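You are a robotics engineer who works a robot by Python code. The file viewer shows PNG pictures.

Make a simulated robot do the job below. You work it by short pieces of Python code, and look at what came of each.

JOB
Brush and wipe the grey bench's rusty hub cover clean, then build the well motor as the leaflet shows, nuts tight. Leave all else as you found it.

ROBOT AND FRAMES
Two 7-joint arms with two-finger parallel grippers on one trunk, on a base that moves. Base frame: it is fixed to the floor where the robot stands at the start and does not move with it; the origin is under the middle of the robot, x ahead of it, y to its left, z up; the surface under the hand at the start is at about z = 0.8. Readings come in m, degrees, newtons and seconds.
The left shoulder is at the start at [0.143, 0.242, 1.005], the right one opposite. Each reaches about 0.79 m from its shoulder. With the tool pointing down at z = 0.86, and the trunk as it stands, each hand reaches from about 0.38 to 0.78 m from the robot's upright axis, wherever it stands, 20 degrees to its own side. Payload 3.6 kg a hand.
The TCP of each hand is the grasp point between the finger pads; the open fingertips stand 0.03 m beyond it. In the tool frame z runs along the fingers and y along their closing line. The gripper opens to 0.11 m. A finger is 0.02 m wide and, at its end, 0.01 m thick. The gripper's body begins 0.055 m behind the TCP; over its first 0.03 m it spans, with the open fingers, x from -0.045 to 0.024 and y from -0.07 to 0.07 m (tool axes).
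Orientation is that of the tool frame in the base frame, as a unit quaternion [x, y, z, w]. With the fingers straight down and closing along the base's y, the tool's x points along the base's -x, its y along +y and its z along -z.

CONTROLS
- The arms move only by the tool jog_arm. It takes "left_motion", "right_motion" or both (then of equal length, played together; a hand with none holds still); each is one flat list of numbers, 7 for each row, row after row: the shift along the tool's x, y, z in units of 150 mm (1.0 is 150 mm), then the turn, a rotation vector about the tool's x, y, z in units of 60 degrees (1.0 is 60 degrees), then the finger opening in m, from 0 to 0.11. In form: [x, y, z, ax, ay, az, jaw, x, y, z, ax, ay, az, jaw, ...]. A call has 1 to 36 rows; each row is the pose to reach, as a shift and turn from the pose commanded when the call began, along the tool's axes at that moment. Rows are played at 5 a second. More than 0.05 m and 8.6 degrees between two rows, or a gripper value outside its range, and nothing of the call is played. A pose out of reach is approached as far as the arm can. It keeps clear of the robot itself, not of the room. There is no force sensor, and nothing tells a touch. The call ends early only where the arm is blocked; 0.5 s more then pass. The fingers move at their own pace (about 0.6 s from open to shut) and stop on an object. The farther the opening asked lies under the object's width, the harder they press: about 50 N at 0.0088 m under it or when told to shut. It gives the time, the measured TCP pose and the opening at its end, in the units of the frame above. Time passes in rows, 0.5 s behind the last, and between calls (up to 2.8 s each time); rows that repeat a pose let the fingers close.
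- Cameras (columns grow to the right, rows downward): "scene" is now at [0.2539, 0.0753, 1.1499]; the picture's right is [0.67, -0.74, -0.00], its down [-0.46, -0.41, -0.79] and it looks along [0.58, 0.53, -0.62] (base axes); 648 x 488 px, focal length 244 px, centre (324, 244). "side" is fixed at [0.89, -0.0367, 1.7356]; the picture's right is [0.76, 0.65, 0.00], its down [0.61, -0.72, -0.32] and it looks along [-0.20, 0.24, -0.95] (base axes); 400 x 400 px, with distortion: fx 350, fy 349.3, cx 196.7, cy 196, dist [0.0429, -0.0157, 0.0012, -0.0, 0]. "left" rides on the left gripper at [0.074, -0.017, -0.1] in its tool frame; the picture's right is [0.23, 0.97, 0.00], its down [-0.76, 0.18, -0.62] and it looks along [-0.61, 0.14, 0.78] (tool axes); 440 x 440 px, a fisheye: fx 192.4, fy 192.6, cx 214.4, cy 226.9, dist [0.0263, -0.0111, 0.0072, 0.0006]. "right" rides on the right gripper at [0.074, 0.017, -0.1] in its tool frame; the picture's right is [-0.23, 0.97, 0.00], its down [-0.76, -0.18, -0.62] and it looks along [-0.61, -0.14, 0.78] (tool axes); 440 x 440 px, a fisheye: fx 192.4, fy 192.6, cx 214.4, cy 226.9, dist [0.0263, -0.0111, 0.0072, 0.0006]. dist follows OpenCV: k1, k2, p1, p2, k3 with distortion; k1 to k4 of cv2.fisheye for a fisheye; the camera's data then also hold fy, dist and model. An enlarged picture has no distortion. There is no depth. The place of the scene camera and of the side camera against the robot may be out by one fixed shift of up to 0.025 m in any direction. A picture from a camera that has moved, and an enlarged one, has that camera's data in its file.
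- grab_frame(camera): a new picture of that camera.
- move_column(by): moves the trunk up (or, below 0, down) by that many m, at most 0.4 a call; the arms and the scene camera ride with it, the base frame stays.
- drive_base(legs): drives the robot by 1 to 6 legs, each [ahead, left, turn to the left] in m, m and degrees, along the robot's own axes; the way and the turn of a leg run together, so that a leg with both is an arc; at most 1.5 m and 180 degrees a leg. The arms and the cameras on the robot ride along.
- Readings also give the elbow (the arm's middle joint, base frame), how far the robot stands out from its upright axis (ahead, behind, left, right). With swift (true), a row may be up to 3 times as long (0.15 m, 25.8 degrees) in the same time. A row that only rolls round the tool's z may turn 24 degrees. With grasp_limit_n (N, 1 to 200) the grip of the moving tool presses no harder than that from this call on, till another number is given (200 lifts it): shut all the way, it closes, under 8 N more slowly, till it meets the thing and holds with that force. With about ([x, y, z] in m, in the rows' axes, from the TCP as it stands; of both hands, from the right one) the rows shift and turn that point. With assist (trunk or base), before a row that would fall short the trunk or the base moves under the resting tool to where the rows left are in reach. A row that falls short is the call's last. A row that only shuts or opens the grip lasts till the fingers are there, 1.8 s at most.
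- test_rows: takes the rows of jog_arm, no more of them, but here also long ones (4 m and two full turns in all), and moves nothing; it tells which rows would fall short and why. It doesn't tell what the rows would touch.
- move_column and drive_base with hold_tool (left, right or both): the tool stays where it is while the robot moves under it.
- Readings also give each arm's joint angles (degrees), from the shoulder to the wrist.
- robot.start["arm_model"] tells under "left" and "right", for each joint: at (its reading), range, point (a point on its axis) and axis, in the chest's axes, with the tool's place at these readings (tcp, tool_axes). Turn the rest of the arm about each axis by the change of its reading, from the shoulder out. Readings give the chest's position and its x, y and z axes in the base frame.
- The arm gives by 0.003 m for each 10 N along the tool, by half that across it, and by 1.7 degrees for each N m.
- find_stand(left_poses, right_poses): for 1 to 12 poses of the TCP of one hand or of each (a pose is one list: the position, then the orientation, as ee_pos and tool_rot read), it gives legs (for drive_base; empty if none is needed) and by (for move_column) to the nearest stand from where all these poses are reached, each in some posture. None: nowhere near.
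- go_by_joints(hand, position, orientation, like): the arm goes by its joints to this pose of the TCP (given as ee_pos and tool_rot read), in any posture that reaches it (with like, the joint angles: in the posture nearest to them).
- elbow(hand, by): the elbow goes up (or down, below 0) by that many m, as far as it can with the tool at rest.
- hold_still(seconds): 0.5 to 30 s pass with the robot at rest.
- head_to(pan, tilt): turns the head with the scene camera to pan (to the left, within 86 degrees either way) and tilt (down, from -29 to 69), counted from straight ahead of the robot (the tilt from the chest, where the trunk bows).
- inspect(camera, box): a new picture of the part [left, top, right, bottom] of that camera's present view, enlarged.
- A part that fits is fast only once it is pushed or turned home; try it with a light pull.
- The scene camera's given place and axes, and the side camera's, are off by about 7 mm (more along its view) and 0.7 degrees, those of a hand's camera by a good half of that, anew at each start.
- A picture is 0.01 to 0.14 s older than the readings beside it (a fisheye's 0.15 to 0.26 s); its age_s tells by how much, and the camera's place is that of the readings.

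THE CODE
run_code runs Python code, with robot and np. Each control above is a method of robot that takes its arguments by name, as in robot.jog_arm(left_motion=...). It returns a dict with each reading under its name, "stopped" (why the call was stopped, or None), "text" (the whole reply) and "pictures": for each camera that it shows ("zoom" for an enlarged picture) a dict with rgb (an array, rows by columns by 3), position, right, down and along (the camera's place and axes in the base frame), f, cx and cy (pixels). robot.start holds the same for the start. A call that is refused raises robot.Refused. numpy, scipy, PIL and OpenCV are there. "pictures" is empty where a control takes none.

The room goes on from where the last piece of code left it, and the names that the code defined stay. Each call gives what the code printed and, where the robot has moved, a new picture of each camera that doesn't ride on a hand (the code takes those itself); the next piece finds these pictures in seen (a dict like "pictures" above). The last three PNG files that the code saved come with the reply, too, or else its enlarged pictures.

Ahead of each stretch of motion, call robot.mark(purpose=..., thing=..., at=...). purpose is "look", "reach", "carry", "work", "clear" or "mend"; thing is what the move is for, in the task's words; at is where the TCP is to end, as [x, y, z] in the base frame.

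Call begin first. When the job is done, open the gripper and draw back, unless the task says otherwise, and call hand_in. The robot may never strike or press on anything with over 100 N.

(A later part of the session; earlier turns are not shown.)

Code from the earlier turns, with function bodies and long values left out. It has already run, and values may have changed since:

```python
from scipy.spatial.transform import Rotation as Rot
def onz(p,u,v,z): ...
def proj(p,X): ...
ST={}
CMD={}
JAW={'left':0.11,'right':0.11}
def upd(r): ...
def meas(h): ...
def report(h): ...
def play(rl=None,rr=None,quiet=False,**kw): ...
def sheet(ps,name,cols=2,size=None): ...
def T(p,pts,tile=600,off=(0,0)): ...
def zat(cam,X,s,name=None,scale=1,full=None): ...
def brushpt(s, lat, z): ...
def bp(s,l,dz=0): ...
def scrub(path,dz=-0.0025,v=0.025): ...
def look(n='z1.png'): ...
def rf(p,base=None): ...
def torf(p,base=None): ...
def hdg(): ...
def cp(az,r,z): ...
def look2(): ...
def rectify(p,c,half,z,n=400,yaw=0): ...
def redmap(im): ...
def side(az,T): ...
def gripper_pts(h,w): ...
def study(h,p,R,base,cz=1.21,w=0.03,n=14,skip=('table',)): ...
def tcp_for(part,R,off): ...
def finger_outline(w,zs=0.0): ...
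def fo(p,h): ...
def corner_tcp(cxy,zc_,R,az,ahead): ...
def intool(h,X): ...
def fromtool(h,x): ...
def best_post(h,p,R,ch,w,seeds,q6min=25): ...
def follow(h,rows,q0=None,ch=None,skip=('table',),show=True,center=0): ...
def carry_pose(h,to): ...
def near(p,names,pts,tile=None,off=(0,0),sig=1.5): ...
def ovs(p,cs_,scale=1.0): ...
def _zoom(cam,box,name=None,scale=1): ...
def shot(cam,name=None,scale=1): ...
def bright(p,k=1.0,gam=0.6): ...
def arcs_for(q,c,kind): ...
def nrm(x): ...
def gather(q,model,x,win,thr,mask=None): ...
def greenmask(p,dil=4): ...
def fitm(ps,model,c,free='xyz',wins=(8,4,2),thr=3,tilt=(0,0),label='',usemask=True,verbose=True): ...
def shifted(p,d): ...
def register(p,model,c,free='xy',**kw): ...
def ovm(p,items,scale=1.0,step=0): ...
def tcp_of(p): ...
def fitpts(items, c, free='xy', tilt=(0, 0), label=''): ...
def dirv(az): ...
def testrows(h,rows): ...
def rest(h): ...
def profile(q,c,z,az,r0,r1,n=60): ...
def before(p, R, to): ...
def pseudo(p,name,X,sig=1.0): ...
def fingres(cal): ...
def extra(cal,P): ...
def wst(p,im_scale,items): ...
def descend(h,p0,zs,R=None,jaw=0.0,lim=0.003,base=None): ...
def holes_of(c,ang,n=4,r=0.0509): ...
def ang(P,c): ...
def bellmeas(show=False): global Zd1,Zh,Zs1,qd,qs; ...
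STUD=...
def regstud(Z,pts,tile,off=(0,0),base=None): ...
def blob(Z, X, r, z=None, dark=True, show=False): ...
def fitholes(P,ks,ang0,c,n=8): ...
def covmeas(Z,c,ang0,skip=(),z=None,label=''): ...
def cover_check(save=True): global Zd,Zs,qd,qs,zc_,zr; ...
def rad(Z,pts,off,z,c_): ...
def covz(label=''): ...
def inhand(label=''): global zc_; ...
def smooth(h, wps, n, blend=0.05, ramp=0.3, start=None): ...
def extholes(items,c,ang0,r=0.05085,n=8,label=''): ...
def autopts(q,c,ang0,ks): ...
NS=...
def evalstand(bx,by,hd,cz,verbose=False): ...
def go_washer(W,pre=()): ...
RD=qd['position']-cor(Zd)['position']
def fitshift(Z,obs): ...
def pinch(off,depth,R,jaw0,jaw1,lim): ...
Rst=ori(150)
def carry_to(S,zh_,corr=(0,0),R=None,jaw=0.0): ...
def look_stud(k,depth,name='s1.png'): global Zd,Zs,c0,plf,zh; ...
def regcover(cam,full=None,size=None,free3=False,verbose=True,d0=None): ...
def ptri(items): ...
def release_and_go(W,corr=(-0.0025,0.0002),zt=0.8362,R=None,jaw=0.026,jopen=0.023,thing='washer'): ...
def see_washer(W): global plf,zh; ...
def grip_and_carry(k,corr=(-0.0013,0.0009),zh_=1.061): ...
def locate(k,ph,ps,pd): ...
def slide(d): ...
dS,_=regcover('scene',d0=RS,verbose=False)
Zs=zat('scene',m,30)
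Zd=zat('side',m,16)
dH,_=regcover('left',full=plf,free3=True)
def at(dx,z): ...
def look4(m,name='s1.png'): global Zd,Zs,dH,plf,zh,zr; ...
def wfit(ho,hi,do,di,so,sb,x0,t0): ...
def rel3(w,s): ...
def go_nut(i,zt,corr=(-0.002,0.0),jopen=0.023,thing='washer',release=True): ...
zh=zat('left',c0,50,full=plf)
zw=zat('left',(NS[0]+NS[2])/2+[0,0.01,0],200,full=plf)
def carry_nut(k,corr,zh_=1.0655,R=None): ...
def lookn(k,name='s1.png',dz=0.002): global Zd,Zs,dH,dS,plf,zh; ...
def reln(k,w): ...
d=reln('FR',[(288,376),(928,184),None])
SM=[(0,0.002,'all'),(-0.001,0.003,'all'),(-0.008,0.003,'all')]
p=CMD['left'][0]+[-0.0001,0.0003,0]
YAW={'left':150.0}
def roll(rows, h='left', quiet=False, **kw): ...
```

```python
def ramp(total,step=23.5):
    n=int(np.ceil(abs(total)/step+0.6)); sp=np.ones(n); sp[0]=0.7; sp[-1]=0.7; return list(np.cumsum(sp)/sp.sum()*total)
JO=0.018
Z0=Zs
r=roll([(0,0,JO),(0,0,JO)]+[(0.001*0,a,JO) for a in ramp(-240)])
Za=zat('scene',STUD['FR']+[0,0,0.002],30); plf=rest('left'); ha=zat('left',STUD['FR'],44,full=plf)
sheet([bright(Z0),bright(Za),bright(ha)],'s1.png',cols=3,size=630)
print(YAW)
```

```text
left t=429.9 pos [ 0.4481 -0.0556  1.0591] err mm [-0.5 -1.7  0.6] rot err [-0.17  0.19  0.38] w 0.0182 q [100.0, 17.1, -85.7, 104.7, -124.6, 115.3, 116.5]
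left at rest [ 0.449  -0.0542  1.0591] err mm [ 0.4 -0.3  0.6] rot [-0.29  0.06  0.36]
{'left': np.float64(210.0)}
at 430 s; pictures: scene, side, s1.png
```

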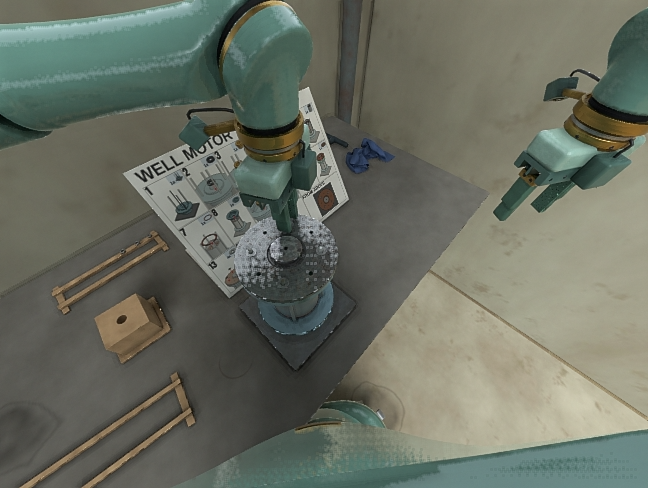

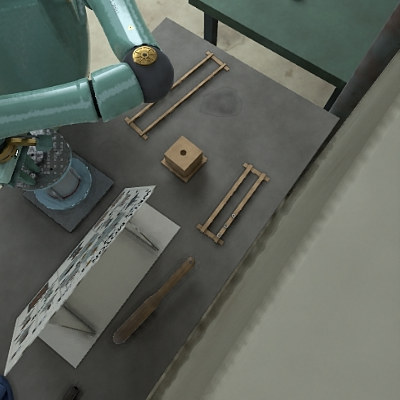

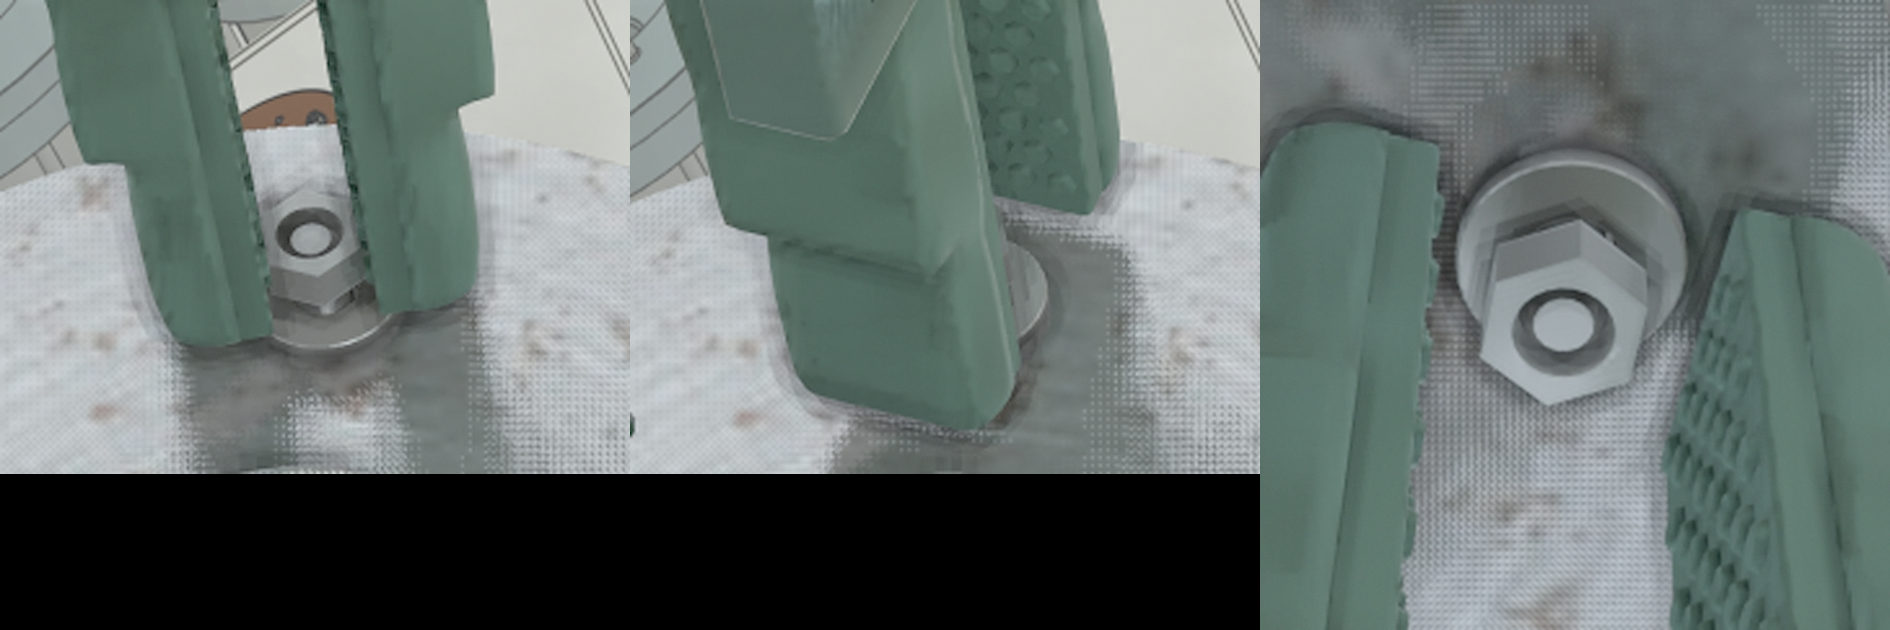

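```python
A=ramp(240)
try:
    r=roll([(0.001,0,0.013),(0.001,0,0.0)]+[(0.001+0.001*a/240,a,0.0) for a in A]+[(0.002,240,0.0)])
except robot.Refused as e:
    print('refused',e); r=roll([(0.0015,0,0.013),(0.0015,0,0.0)]+[(0.0015,a,0.0) for a in A]+[(0.0015,240,0.0)])
lookn('FR')
```

```text
left t=433.3 pos [ 0.4494 -0.0558  1.0576] err mm [ 0.8 -1.9  1.1] rot err [ 0.11 -0.03 -0.13] w 0.009 q [117.2, 15.3, -105.2, 104.2, -100.3, 91.4, -116.3]
left at rest [ 0.451  -0.0564  1.0581] err mm [ 2.4 -2.5  1.6] rot [ 0.16 -0.13 -0.06]
left holes 4 shift mm [-2.69 -0.66  0.05] res 3.4
scene holes 4 shift mm [-0.65  0.4   0.  ] res 1.0
at 433 s; pictures: scene, side, s1.png
```

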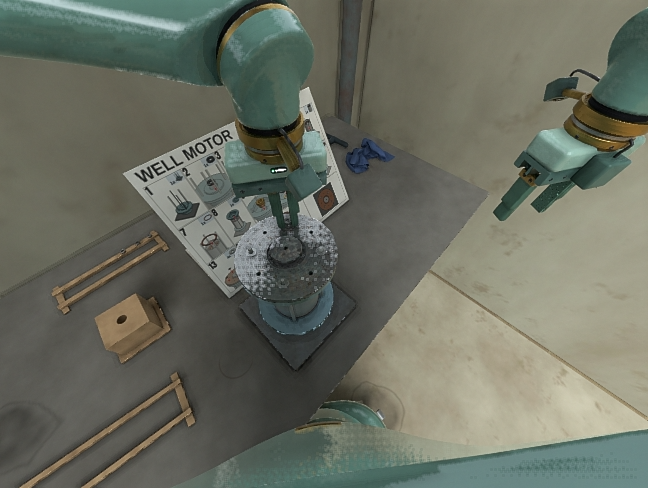

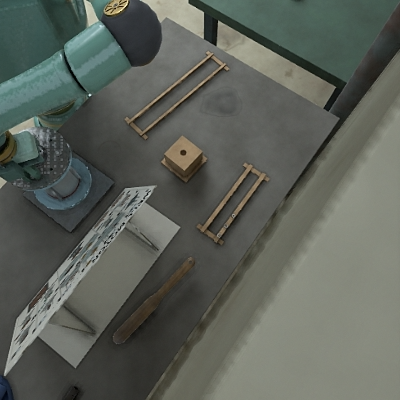

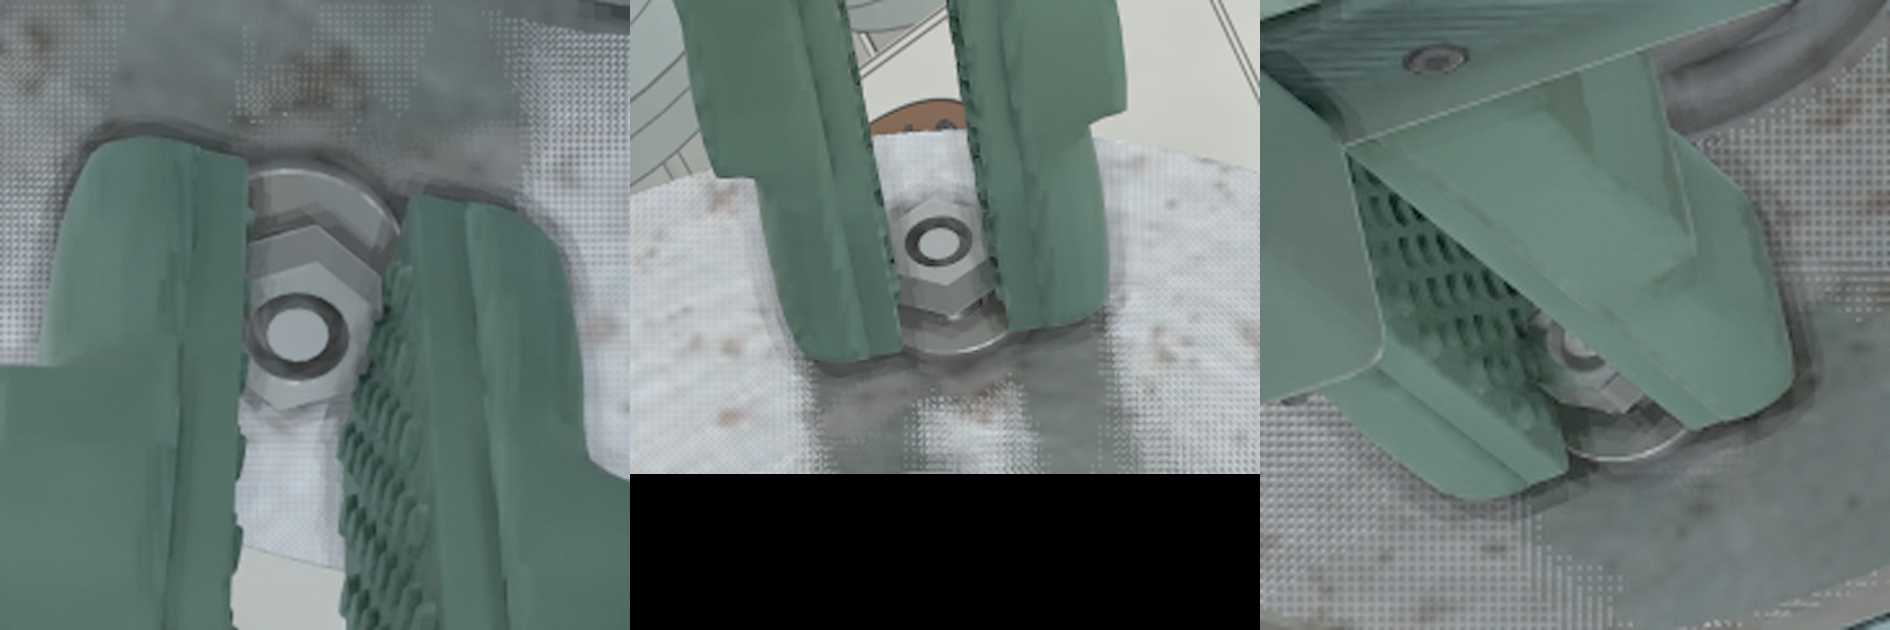

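```python
def stroke(back,fwd,pre=0,dz0=0.0,lead=0.001,h='left',**kw):
    # finish the present stroke by pre, open, turn back, shut, turn clockwise
    rows=[];z=0
    if pre: rows+=[(lead*a/360,a,0.0) for a in ramp(pre)]; z=lead*pre/360
    rows+=[(z,pre,JO)]+[(z+dz0*abs(a)/back,pre+a,JO) for a in ramp(-back)]; z+=dz0; a0=pre-back
    rows+=[(z,a0,0.0)]+[(z+lead*a/360,a0+a,0.0) for a in ramp(fwd)]
    return roll(rows,h,**kw)
r=stroke(300,300,pre=50)
for i in range(2):
    if r['stopped'] or ST['left_gripper_width']>0.0098: break
    r=stroke(300,300)
print(YAW)
r=robot.hold_still(seconds=0.5) if False else None
lookn('FR')
```

```text
left t=441.3 pos [ 0.4498 -0.0558  1.0544] err mm [ 1.2 -1.9 -1.1] rot err [-0.16 -0.01 -0.18] w 0.009 q [118.9, 15.0, -107.3, 104.7, -98.1, 88.3, -165.3]
left t=448.8 pos [ 0.4498 -0.0561  1.0543] err mm [ 1.2 -2.2 -0.4] rot err [-0.07 -0.09 -0.34] w 0.009 q [119.1, 14.8, -107.6, 104.6, -97.9, 88.0, -165.4]
left t=456.3 pos [ 0.4495 -0.0563  1.0536] err mm [ 0.9 -2.4 -0.3] rot err [ 0.    0.   -0.02] w 0.009 q [118.9, 14.7, -107.8, 104.4, -97.8, 87.9, -165.2]
{'left': np.float64(-80.0)}
left at rest [ 0.4502 -0.0557  1.0551] err mm [ 1.6 -1.8  1.2] rot [-0.08 -0.14  0.04]
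left holes 4 shift mm [-0.59 -0.33  0.29] res 1.5
scene holes 4 shift mm [-0.62  0.46  0.  ] res 0.6
at 456 s; pictures: scene, side, s1.png
```

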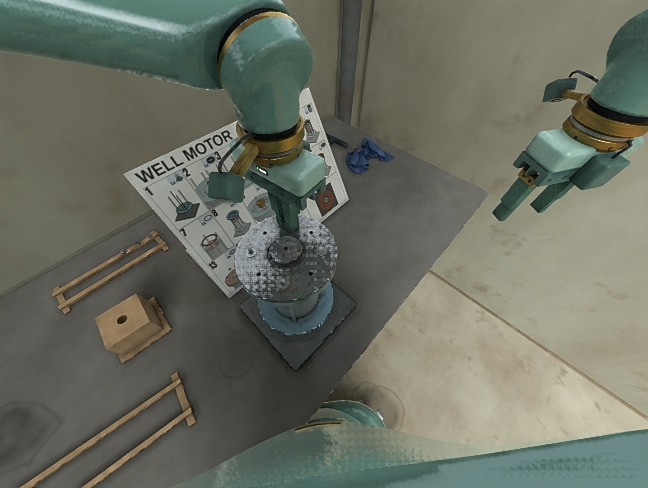

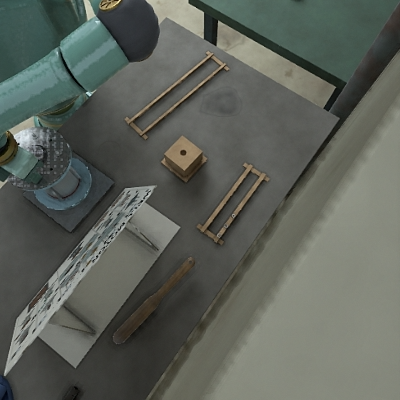

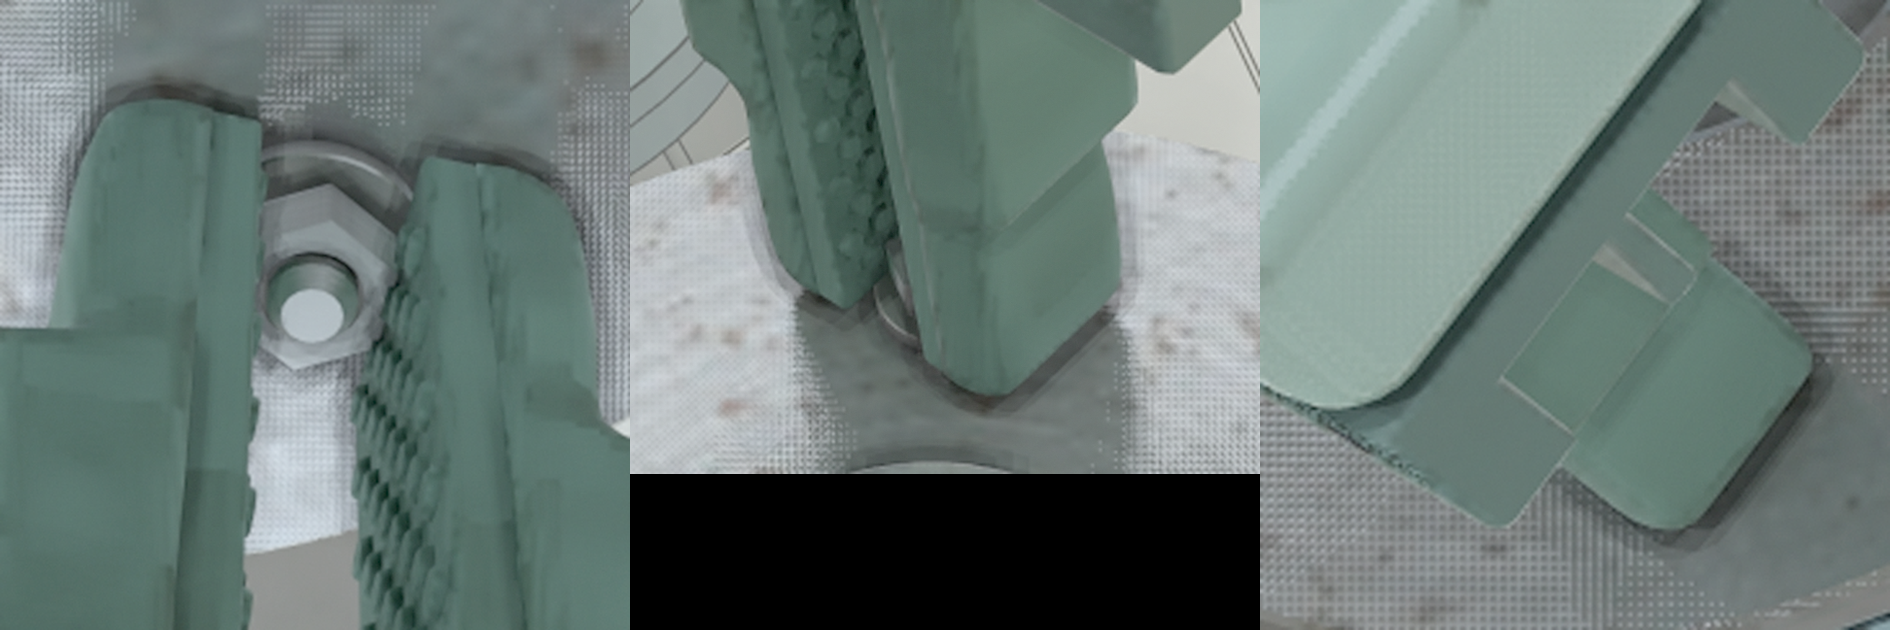

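```python
def yerr(h='left'):
    return float(np.degrees((meas(h)[1]*CMD[h][1].inv()).as_rotvec())[2])
r=stroke(300,120,grasp_limit_n=200); w0=ST['left_gripper_width']
for i in range(3):
    if r['stopped'] or ST['left_gripper_width']>w0+0.0003 or yerr()>0.45: break
    r=roll([(0.001*a/360,a,0.0) for a in (15,38,60)])
print(YAW)
lookn('FR')
```

```text
left t=461.9 pos [ 0.4502 -0.0559  1.0527] err mm [ 1.6 -2.  -0.8] rot err [ 0.09 -0.07 -0.1 ] w 0.0087 q [110.5, 16.7, -98.3, 104.7, -109.3, 99.3, 12.3]
left t=462.9 pos [ 0.4503 -0.056   1.0526] err mm [ 1.7 -2.1 -0.8] rot err [0.   0.   0.09] w 0.0087 q [114.2, 16.1, -102.4, 104.6, -104.4, 94.4, -46.3]
left t=463.9 pos [ 0.4504 -0.0562  1.0526] err mm [ 1.8 -2.3 -0.6] rot err [-0.11  0.02  0.08] w 0.0087 q [116.9, 15.4, -105.5, 104.6, -100.6, 90.6, -105.5]
left t=465.0 pos [ 0.4503 -0.0563  1.0526] err mm [ 1.7 -2.4 -0.4] rot err [0.06 0.25 0.14] w 0.0087 q [118.9, 14.8, -107.8, 104.3, -97.6, 88.0, -165.4]
{'left': np.float64(-80.0)}
left at rest [ 0.4505 -0.0558  1.0532] err mm [ 1.9 -1.9  0.2] rot [0.07 0.22 0.12]
left holes 4 shift mm [-0.96 -0.07  1.17] res 1.7
scene holes 4 shift mm [-0.74  0.47  0.  ] res 0.8
at 465 s; pictures: scene, side, s1.png
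```

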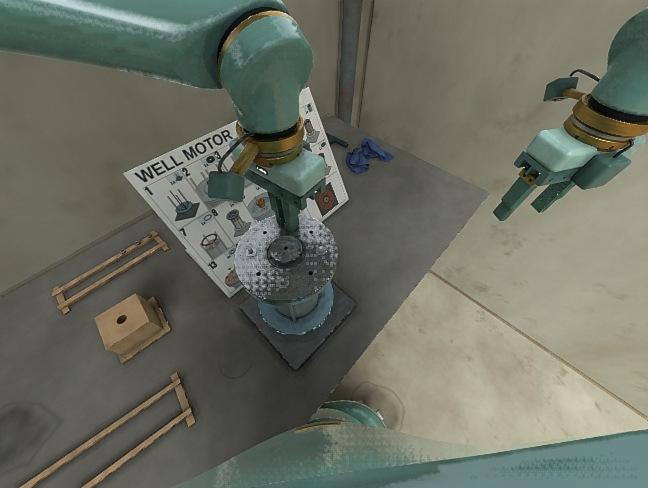

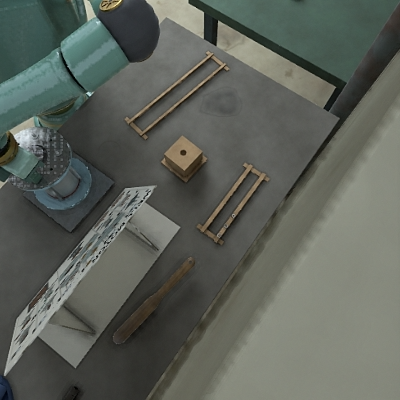

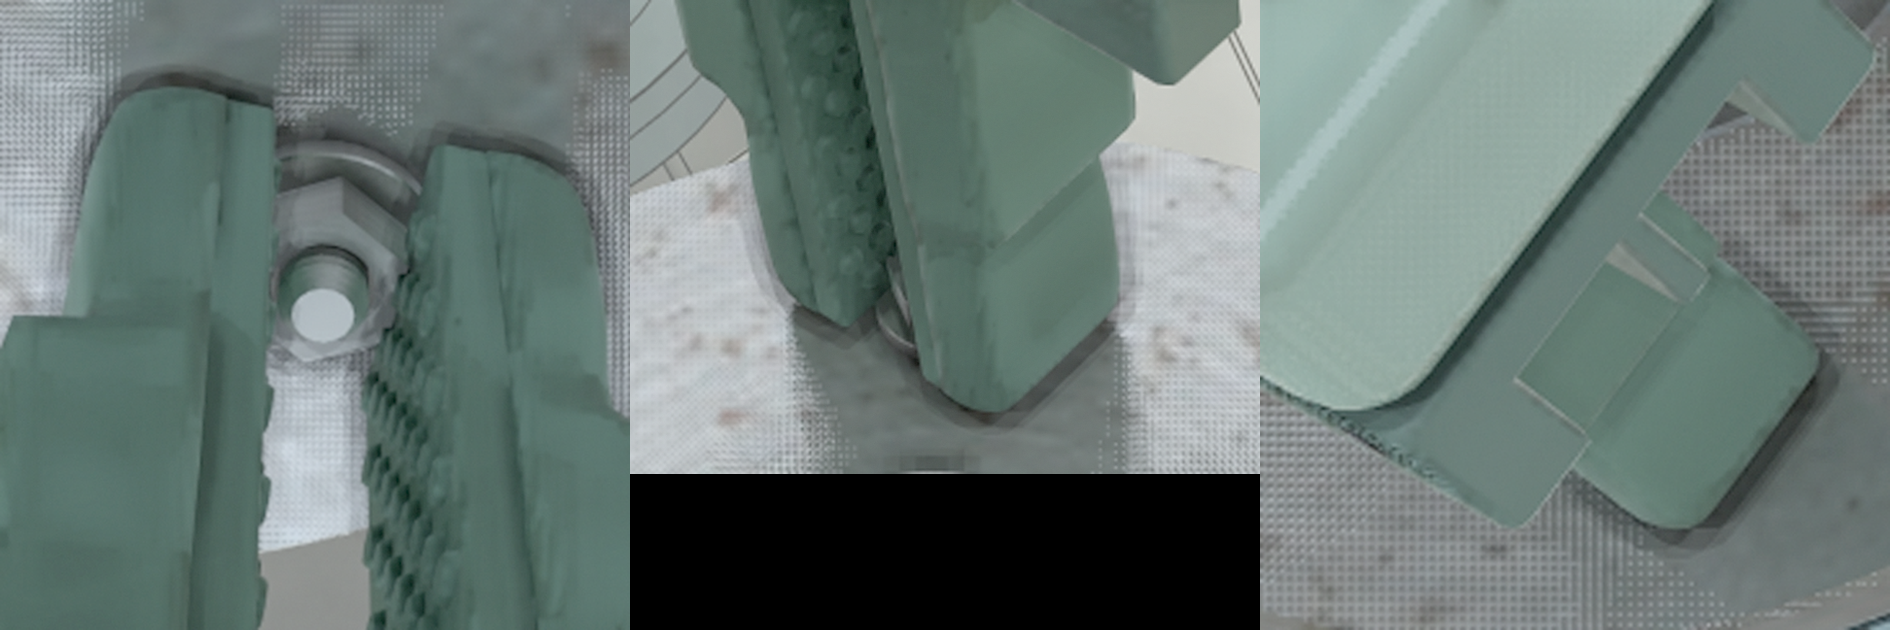

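```python
r=stroke(300,45,dz0=-0.0009); w0=0.0087
for i in range(5):
    if r['stopped'] or ST['left_gripper_width']>w0+0.0003 or yerr()>0.45: break
    r=roll([(0,a,0.0) for a in (22,45)])
print(YAW)
lookn('FR')
```

```text
left t=470.0 pos [ 0.4493 -0.056   1.0531] err mm [ 0.7 -2.1 -0.7] rot err [ 0.23  0.1  -0.04] w 0.0087 q [105.1, 17.0, -92.2, 104.2, -116.8, 107.3, 84.4]
left t=470.9 pos [ 0.4494 -0.0558  1.0529] err mm [ 0.8 -1.9 -0.9] rot err [ 0.36 -0.04 -0.31] w 0.0087 q [108.9, 16.7, -96.4, 104.3, -111.6, 102.1, 41.1]
left t=471.7 pos [ 0.4496 -0.0558  1.0528] err mm [ 1.  -1.9 -1. ] rot err [ 0.32 -0.01 -0.11] w 0.0087 q [112.0, 16.3, -99.9, 104.2, -107.2, 97.8, -2.6]
left t=472.5 pos [ 0.4498 -0.0558  1.0527] err mm [ 1.2 -1.9 -1.1] rot err [0.07 0.15 0.6 ] w 0.0088 q [114.5, 16.0, -102.6, 104.5, -103.9, 94.2, -45.9]
{'left': np.float64(40.0)}
left at rest [ 0.451  -0.0543  1.0551] err mm [ 2.4 -0.4  1.3] rot [0.08 0.   0.56]
left holes 3 shift mm [-2.19 -2.82 -0.25] res 3.1
scene holes 4 shift mm [-1.    0.51  0.  ] res 1.4
at 472 s; pictures: scene, side, s1.png
```

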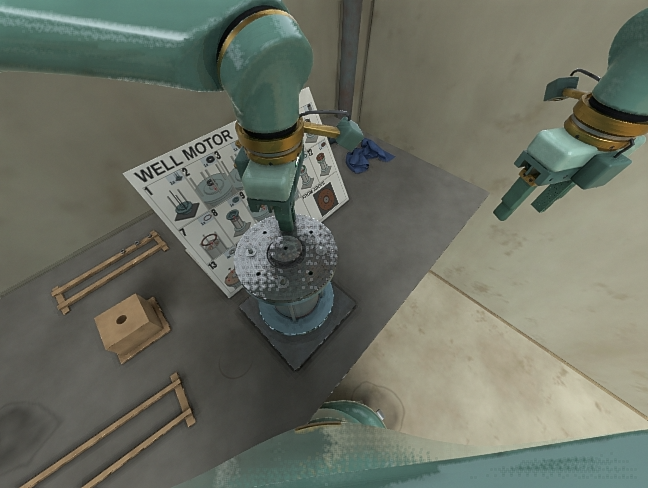

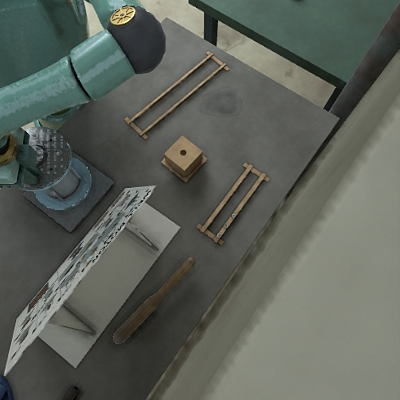

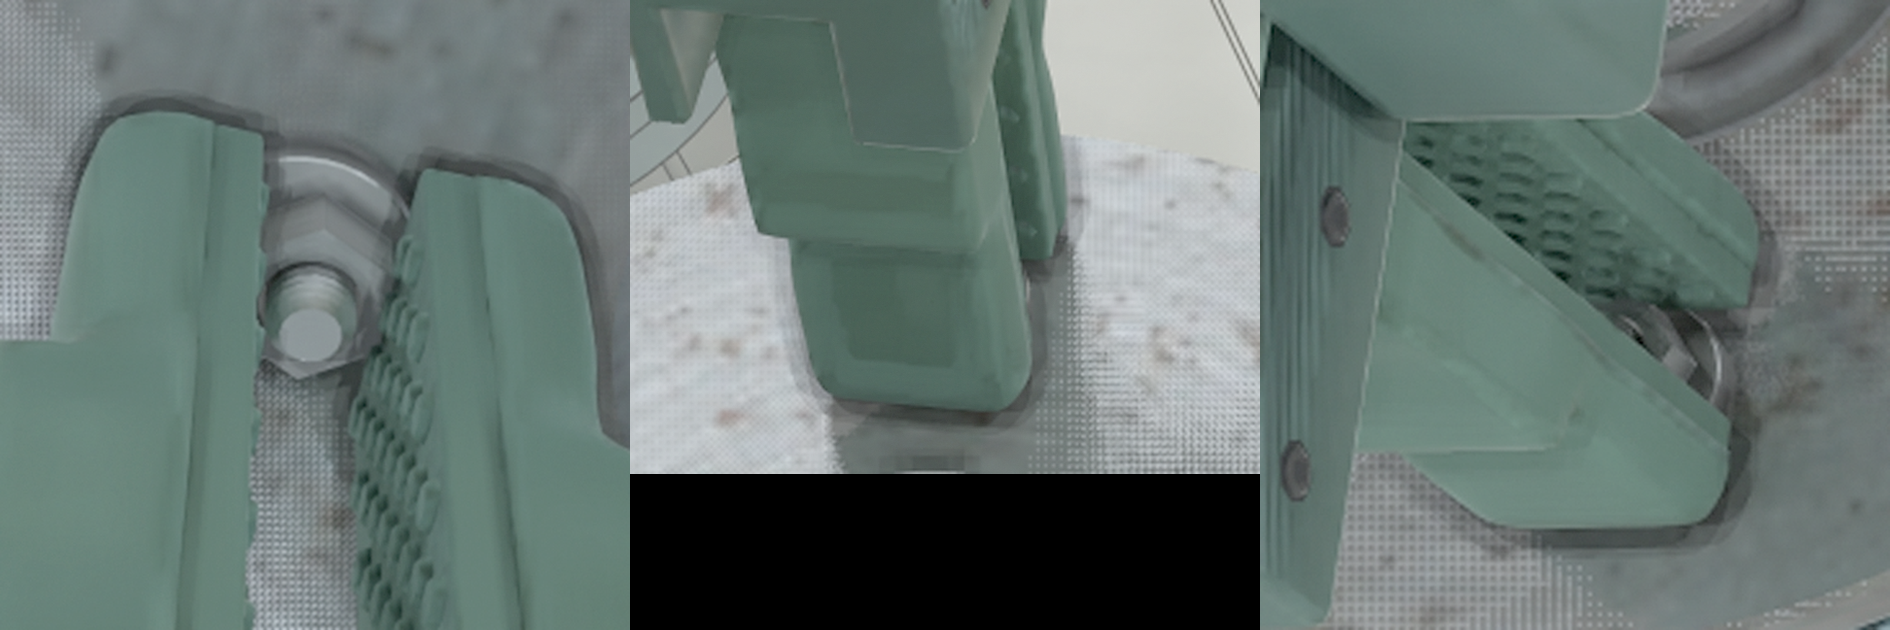

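```python
ims=[bright(zh)]
for i in range(4):
    r=roll([(0,8,0.0)])
    plf=shot('left'); ims.append(bright(zat('left',STUD['FR']-[0,0,0.002],30,full=plf)))
    if r['stopped'] or ST['left_gripper_width']>0.0093: break
print(YAW); sheet(ims,'s1.png',cols=3,size=600)
```

```text
left t=473.1 pos [ 0.4498 -0.0559  1.0527] err mm [ 1.2 -2.  -1.1] rot err [0.   0.   0.63] w 0.0092 q [114.9, 15.9, -103.0, 104.6, -103.4, 93.6, -53.6]
left t=473.6 pos [ 0.4497 -0.0559  1.0528] err mm [ 1.1 -2.  -1. ] rot err [0.   0.   0.49] w 0.0095 q [115.3, 15.8, -103.5, 104.5, -102.9, 93.1, -61.5]
{'left': np.float64(24.0)}
at 474 s; pictures: scene, side, s1.png
```

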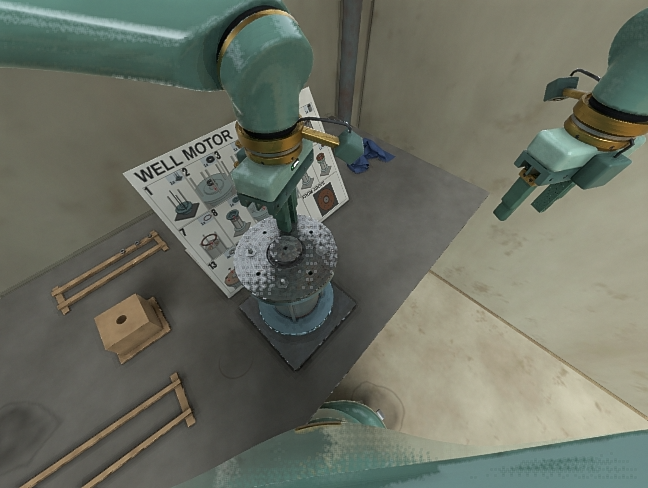

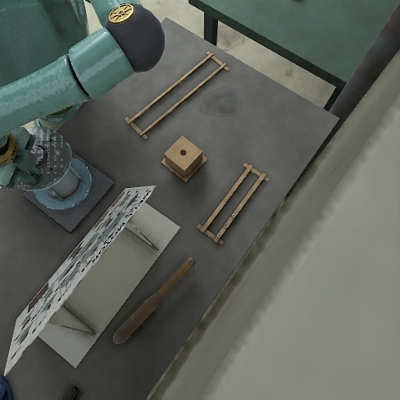

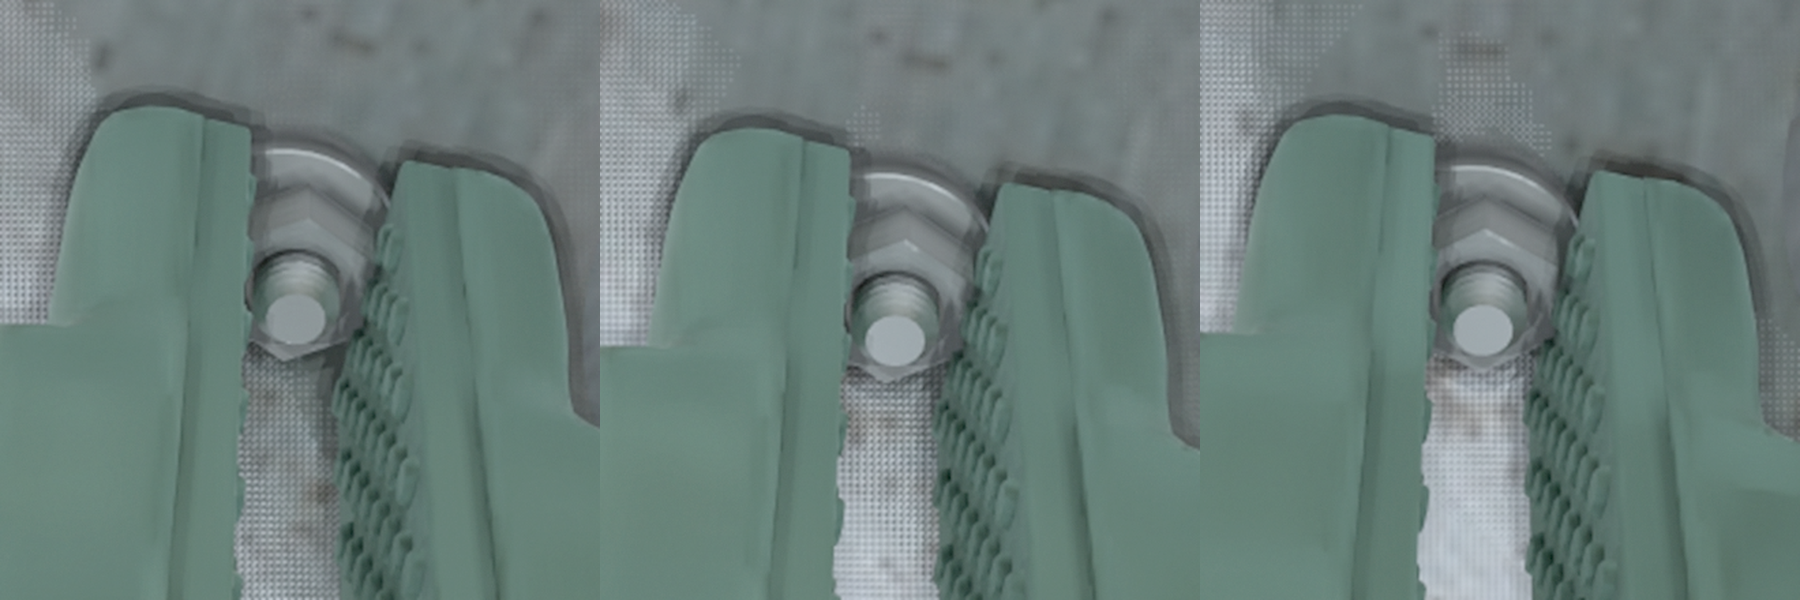

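```python
def see_nut(i):
    global zh,zw,plf
    plf=rest('left'); zh=zat('left',NS[i],60,full=plf); others=[j for j in range(4) if j>i]
    zw=zat('left',(NS[i]+NS[3])/2 if i<3 else NS[3]+[-0.01,-0.005,0],190 if i<2 else 140,full=plf)
    sheet([zh,zw],'s1.png',cols=2,size=900)
p,R0=CMD['left']
robot.mark(purpose='clear',thing='nut',at=[float(v) for v in p+[0,0,0.03]])
r=roll([(0,0,JO)],quiet=True)
r=go_nut(1,0.848,corr=(-0.0005,0.001),jopen=JO,release=False); see_nut(1)
```

```text
end q [  91.   48. -118.   58.  -95.   72.  -93.] min margin 13 max err 0.0000 {'leaf': (0.052, 0.128), 'studs': (0.025, 0.197), 'wall': (0.03, 0.054), 'bell': (0.045, 0.217), 'cover': (0.037, 0.204)}
left every row is in reach
left t=478.7 pos [0.8143 0.2074 0.8476] err mm [ 0.3 -1.7 -0.4] rot err [-0.06  0.1  -0.23] w 0.0197 q [90.0, 48.1, -114.9, 58.2, -97.5, 72.8, -92.9]
left at rest [0.8149 0.2081 0.85  ] err mm [ 0.9 -1.   2. ] rot [ 0.03  0.07 -0.05]
at 479 s; pictures: scene, side, s1.png
```

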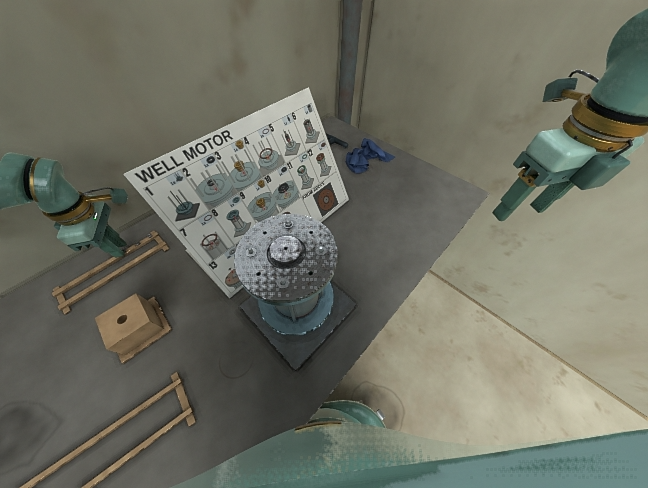

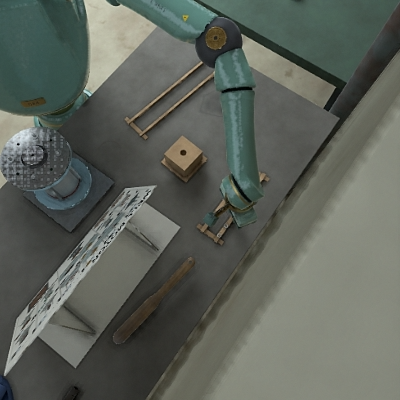

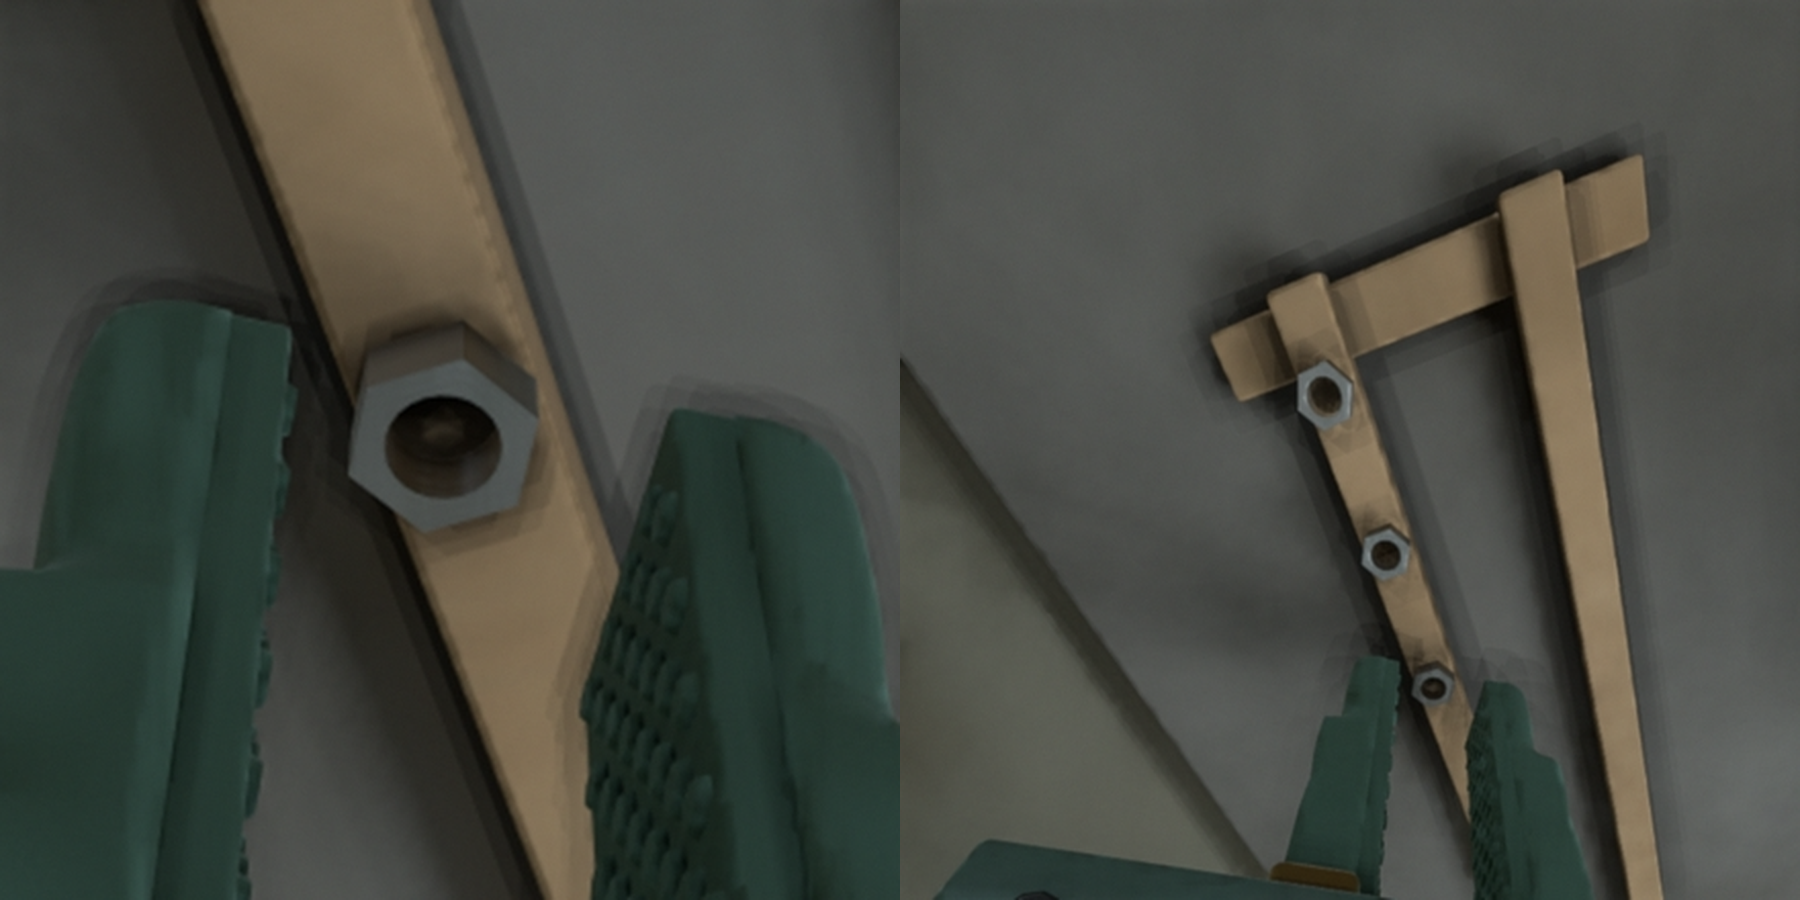

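```python
import inspect as _i
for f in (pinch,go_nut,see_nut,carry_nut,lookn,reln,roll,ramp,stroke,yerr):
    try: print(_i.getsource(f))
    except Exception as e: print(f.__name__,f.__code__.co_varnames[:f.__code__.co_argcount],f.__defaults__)
d=fitshift(zw,list(zip([NS[1],NS[2],NS[3]],T(zw,[(1433,687),(1386,554),(1325,395)],900,(900,0)))))
print(d, intool('left',NS[1]-d))
print(onz(zh,T(zh,[(443,446)],900,(0,0))[0],0.814), NS[1]-d)
print(CMD['left'],JAW,YAW)
```

```text
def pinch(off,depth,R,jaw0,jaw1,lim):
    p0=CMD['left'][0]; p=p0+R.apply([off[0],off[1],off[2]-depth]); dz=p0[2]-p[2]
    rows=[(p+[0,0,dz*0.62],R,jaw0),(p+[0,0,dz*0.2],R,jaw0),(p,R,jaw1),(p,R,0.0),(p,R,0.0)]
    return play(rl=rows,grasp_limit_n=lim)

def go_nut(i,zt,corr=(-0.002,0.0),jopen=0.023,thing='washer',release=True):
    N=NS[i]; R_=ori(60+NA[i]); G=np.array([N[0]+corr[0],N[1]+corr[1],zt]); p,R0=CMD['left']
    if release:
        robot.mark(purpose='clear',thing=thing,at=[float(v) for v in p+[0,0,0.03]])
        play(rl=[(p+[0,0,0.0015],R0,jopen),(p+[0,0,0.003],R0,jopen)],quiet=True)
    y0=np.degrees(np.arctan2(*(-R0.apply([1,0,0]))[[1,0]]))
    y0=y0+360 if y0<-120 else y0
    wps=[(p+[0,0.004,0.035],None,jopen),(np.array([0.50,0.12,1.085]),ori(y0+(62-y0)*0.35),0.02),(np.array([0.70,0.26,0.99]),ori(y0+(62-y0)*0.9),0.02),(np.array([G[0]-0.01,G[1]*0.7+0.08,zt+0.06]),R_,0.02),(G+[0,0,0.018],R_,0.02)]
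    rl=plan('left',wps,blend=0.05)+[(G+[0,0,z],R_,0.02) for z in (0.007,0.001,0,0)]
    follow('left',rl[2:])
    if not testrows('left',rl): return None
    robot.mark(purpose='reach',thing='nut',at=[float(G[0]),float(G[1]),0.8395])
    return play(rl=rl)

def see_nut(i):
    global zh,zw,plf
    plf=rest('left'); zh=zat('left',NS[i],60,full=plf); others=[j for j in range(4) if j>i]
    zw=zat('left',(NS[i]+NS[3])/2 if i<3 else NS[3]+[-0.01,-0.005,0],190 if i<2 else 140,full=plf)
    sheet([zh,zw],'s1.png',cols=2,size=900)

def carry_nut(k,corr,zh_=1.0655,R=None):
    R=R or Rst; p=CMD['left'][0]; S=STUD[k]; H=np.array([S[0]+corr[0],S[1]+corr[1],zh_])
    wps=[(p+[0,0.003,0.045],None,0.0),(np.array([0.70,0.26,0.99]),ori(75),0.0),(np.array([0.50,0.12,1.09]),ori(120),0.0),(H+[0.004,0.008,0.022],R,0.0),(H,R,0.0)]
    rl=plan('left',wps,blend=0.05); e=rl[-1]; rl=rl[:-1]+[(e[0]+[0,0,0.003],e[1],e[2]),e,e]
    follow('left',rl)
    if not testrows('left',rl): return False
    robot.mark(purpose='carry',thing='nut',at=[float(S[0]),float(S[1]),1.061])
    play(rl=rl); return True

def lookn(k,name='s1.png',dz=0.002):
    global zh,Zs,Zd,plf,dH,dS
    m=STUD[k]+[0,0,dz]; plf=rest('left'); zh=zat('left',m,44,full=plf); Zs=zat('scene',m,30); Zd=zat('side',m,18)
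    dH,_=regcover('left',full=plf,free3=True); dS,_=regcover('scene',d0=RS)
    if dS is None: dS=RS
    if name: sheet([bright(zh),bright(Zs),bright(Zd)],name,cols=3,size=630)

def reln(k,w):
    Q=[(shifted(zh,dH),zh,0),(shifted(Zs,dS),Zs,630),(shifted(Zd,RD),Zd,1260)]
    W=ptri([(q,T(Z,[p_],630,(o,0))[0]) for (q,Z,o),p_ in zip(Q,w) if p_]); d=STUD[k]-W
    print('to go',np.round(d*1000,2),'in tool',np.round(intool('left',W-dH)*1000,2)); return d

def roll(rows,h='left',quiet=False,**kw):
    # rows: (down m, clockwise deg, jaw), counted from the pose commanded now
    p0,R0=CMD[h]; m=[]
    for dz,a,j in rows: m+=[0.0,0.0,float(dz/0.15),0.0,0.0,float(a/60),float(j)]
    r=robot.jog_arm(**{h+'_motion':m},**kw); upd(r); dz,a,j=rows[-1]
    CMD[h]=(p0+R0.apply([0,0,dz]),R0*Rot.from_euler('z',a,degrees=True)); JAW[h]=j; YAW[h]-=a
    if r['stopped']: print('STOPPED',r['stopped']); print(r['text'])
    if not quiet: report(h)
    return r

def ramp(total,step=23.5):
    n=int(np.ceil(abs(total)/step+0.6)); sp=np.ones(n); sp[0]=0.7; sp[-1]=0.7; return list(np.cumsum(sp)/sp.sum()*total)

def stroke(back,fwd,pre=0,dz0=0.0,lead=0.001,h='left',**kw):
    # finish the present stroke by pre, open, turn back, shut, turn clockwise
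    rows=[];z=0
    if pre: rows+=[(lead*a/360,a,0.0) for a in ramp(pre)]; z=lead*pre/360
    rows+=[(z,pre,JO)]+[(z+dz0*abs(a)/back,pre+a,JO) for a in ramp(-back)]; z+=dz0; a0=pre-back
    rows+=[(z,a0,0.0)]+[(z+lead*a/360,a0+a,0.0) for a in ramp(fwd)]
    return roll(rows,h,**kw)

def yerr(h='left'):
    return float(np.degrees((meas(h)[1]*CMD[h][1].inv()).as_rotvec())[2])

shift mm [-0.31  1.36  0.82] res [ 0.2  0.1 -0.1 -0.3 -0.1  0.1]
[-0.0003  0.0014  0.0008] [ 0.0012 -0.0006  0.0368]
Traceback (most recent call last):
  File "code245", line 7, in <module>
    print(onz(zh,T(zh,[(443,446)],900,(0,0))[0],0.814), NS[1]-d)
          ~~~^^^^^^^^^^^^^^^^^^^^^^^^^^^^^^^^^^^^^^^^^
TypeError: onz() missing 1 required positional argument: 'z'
at 479 s; pictures: none, as the robot has not moved
```

```python
offN=intool('left',NS[1]-d)
uv=T(zh,[(443,446)],900,(0,0))[0]
print(proj(zh,NS[1]-d),uv)
print(CMD['left'][0],meas('left')[0],YAW)
```

```text
[[226.2442 201.1868]] (216.32222222222222, 217.7888888888889)
[0.814  0.2091 0.848 ] [0.8149 0.2081 0.85  ] {'left': np.float64(24.0)}
at 479 s; pictures: none, as the robot has not moved
```

```python
print(zh['position'],zw['position'],zh['f'],zw['f'],zh['cx'],zh['cy'],zw['cx'],zw['cy'],zh['rgb'].shape,zw['rgb'].shape)
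a=onz(zh,*T(zh,[(443,446)],900,(0,0))[0],0.814); b=onz(zw,*T(zw,[(1433,687)],900,(900,0))[0],0.814); print(a,b,NS[1])
sheet([zh,zw],'s1.png',cols=2,size=900)
```

```text
[0.7964 0.1344 0.95  ] [0.7964 0.1344 0.95  ] 1359.6 305.3 230.0 439.0 263.8 386.0 (440, 440, 3) (440, 440, 3)
[0.8163 0.2081 0.814 ] [0.8164 0.2076 0.814 ] [0.8145 0.2081 0.814 ]
at 479 s; pictures: s1.png
```

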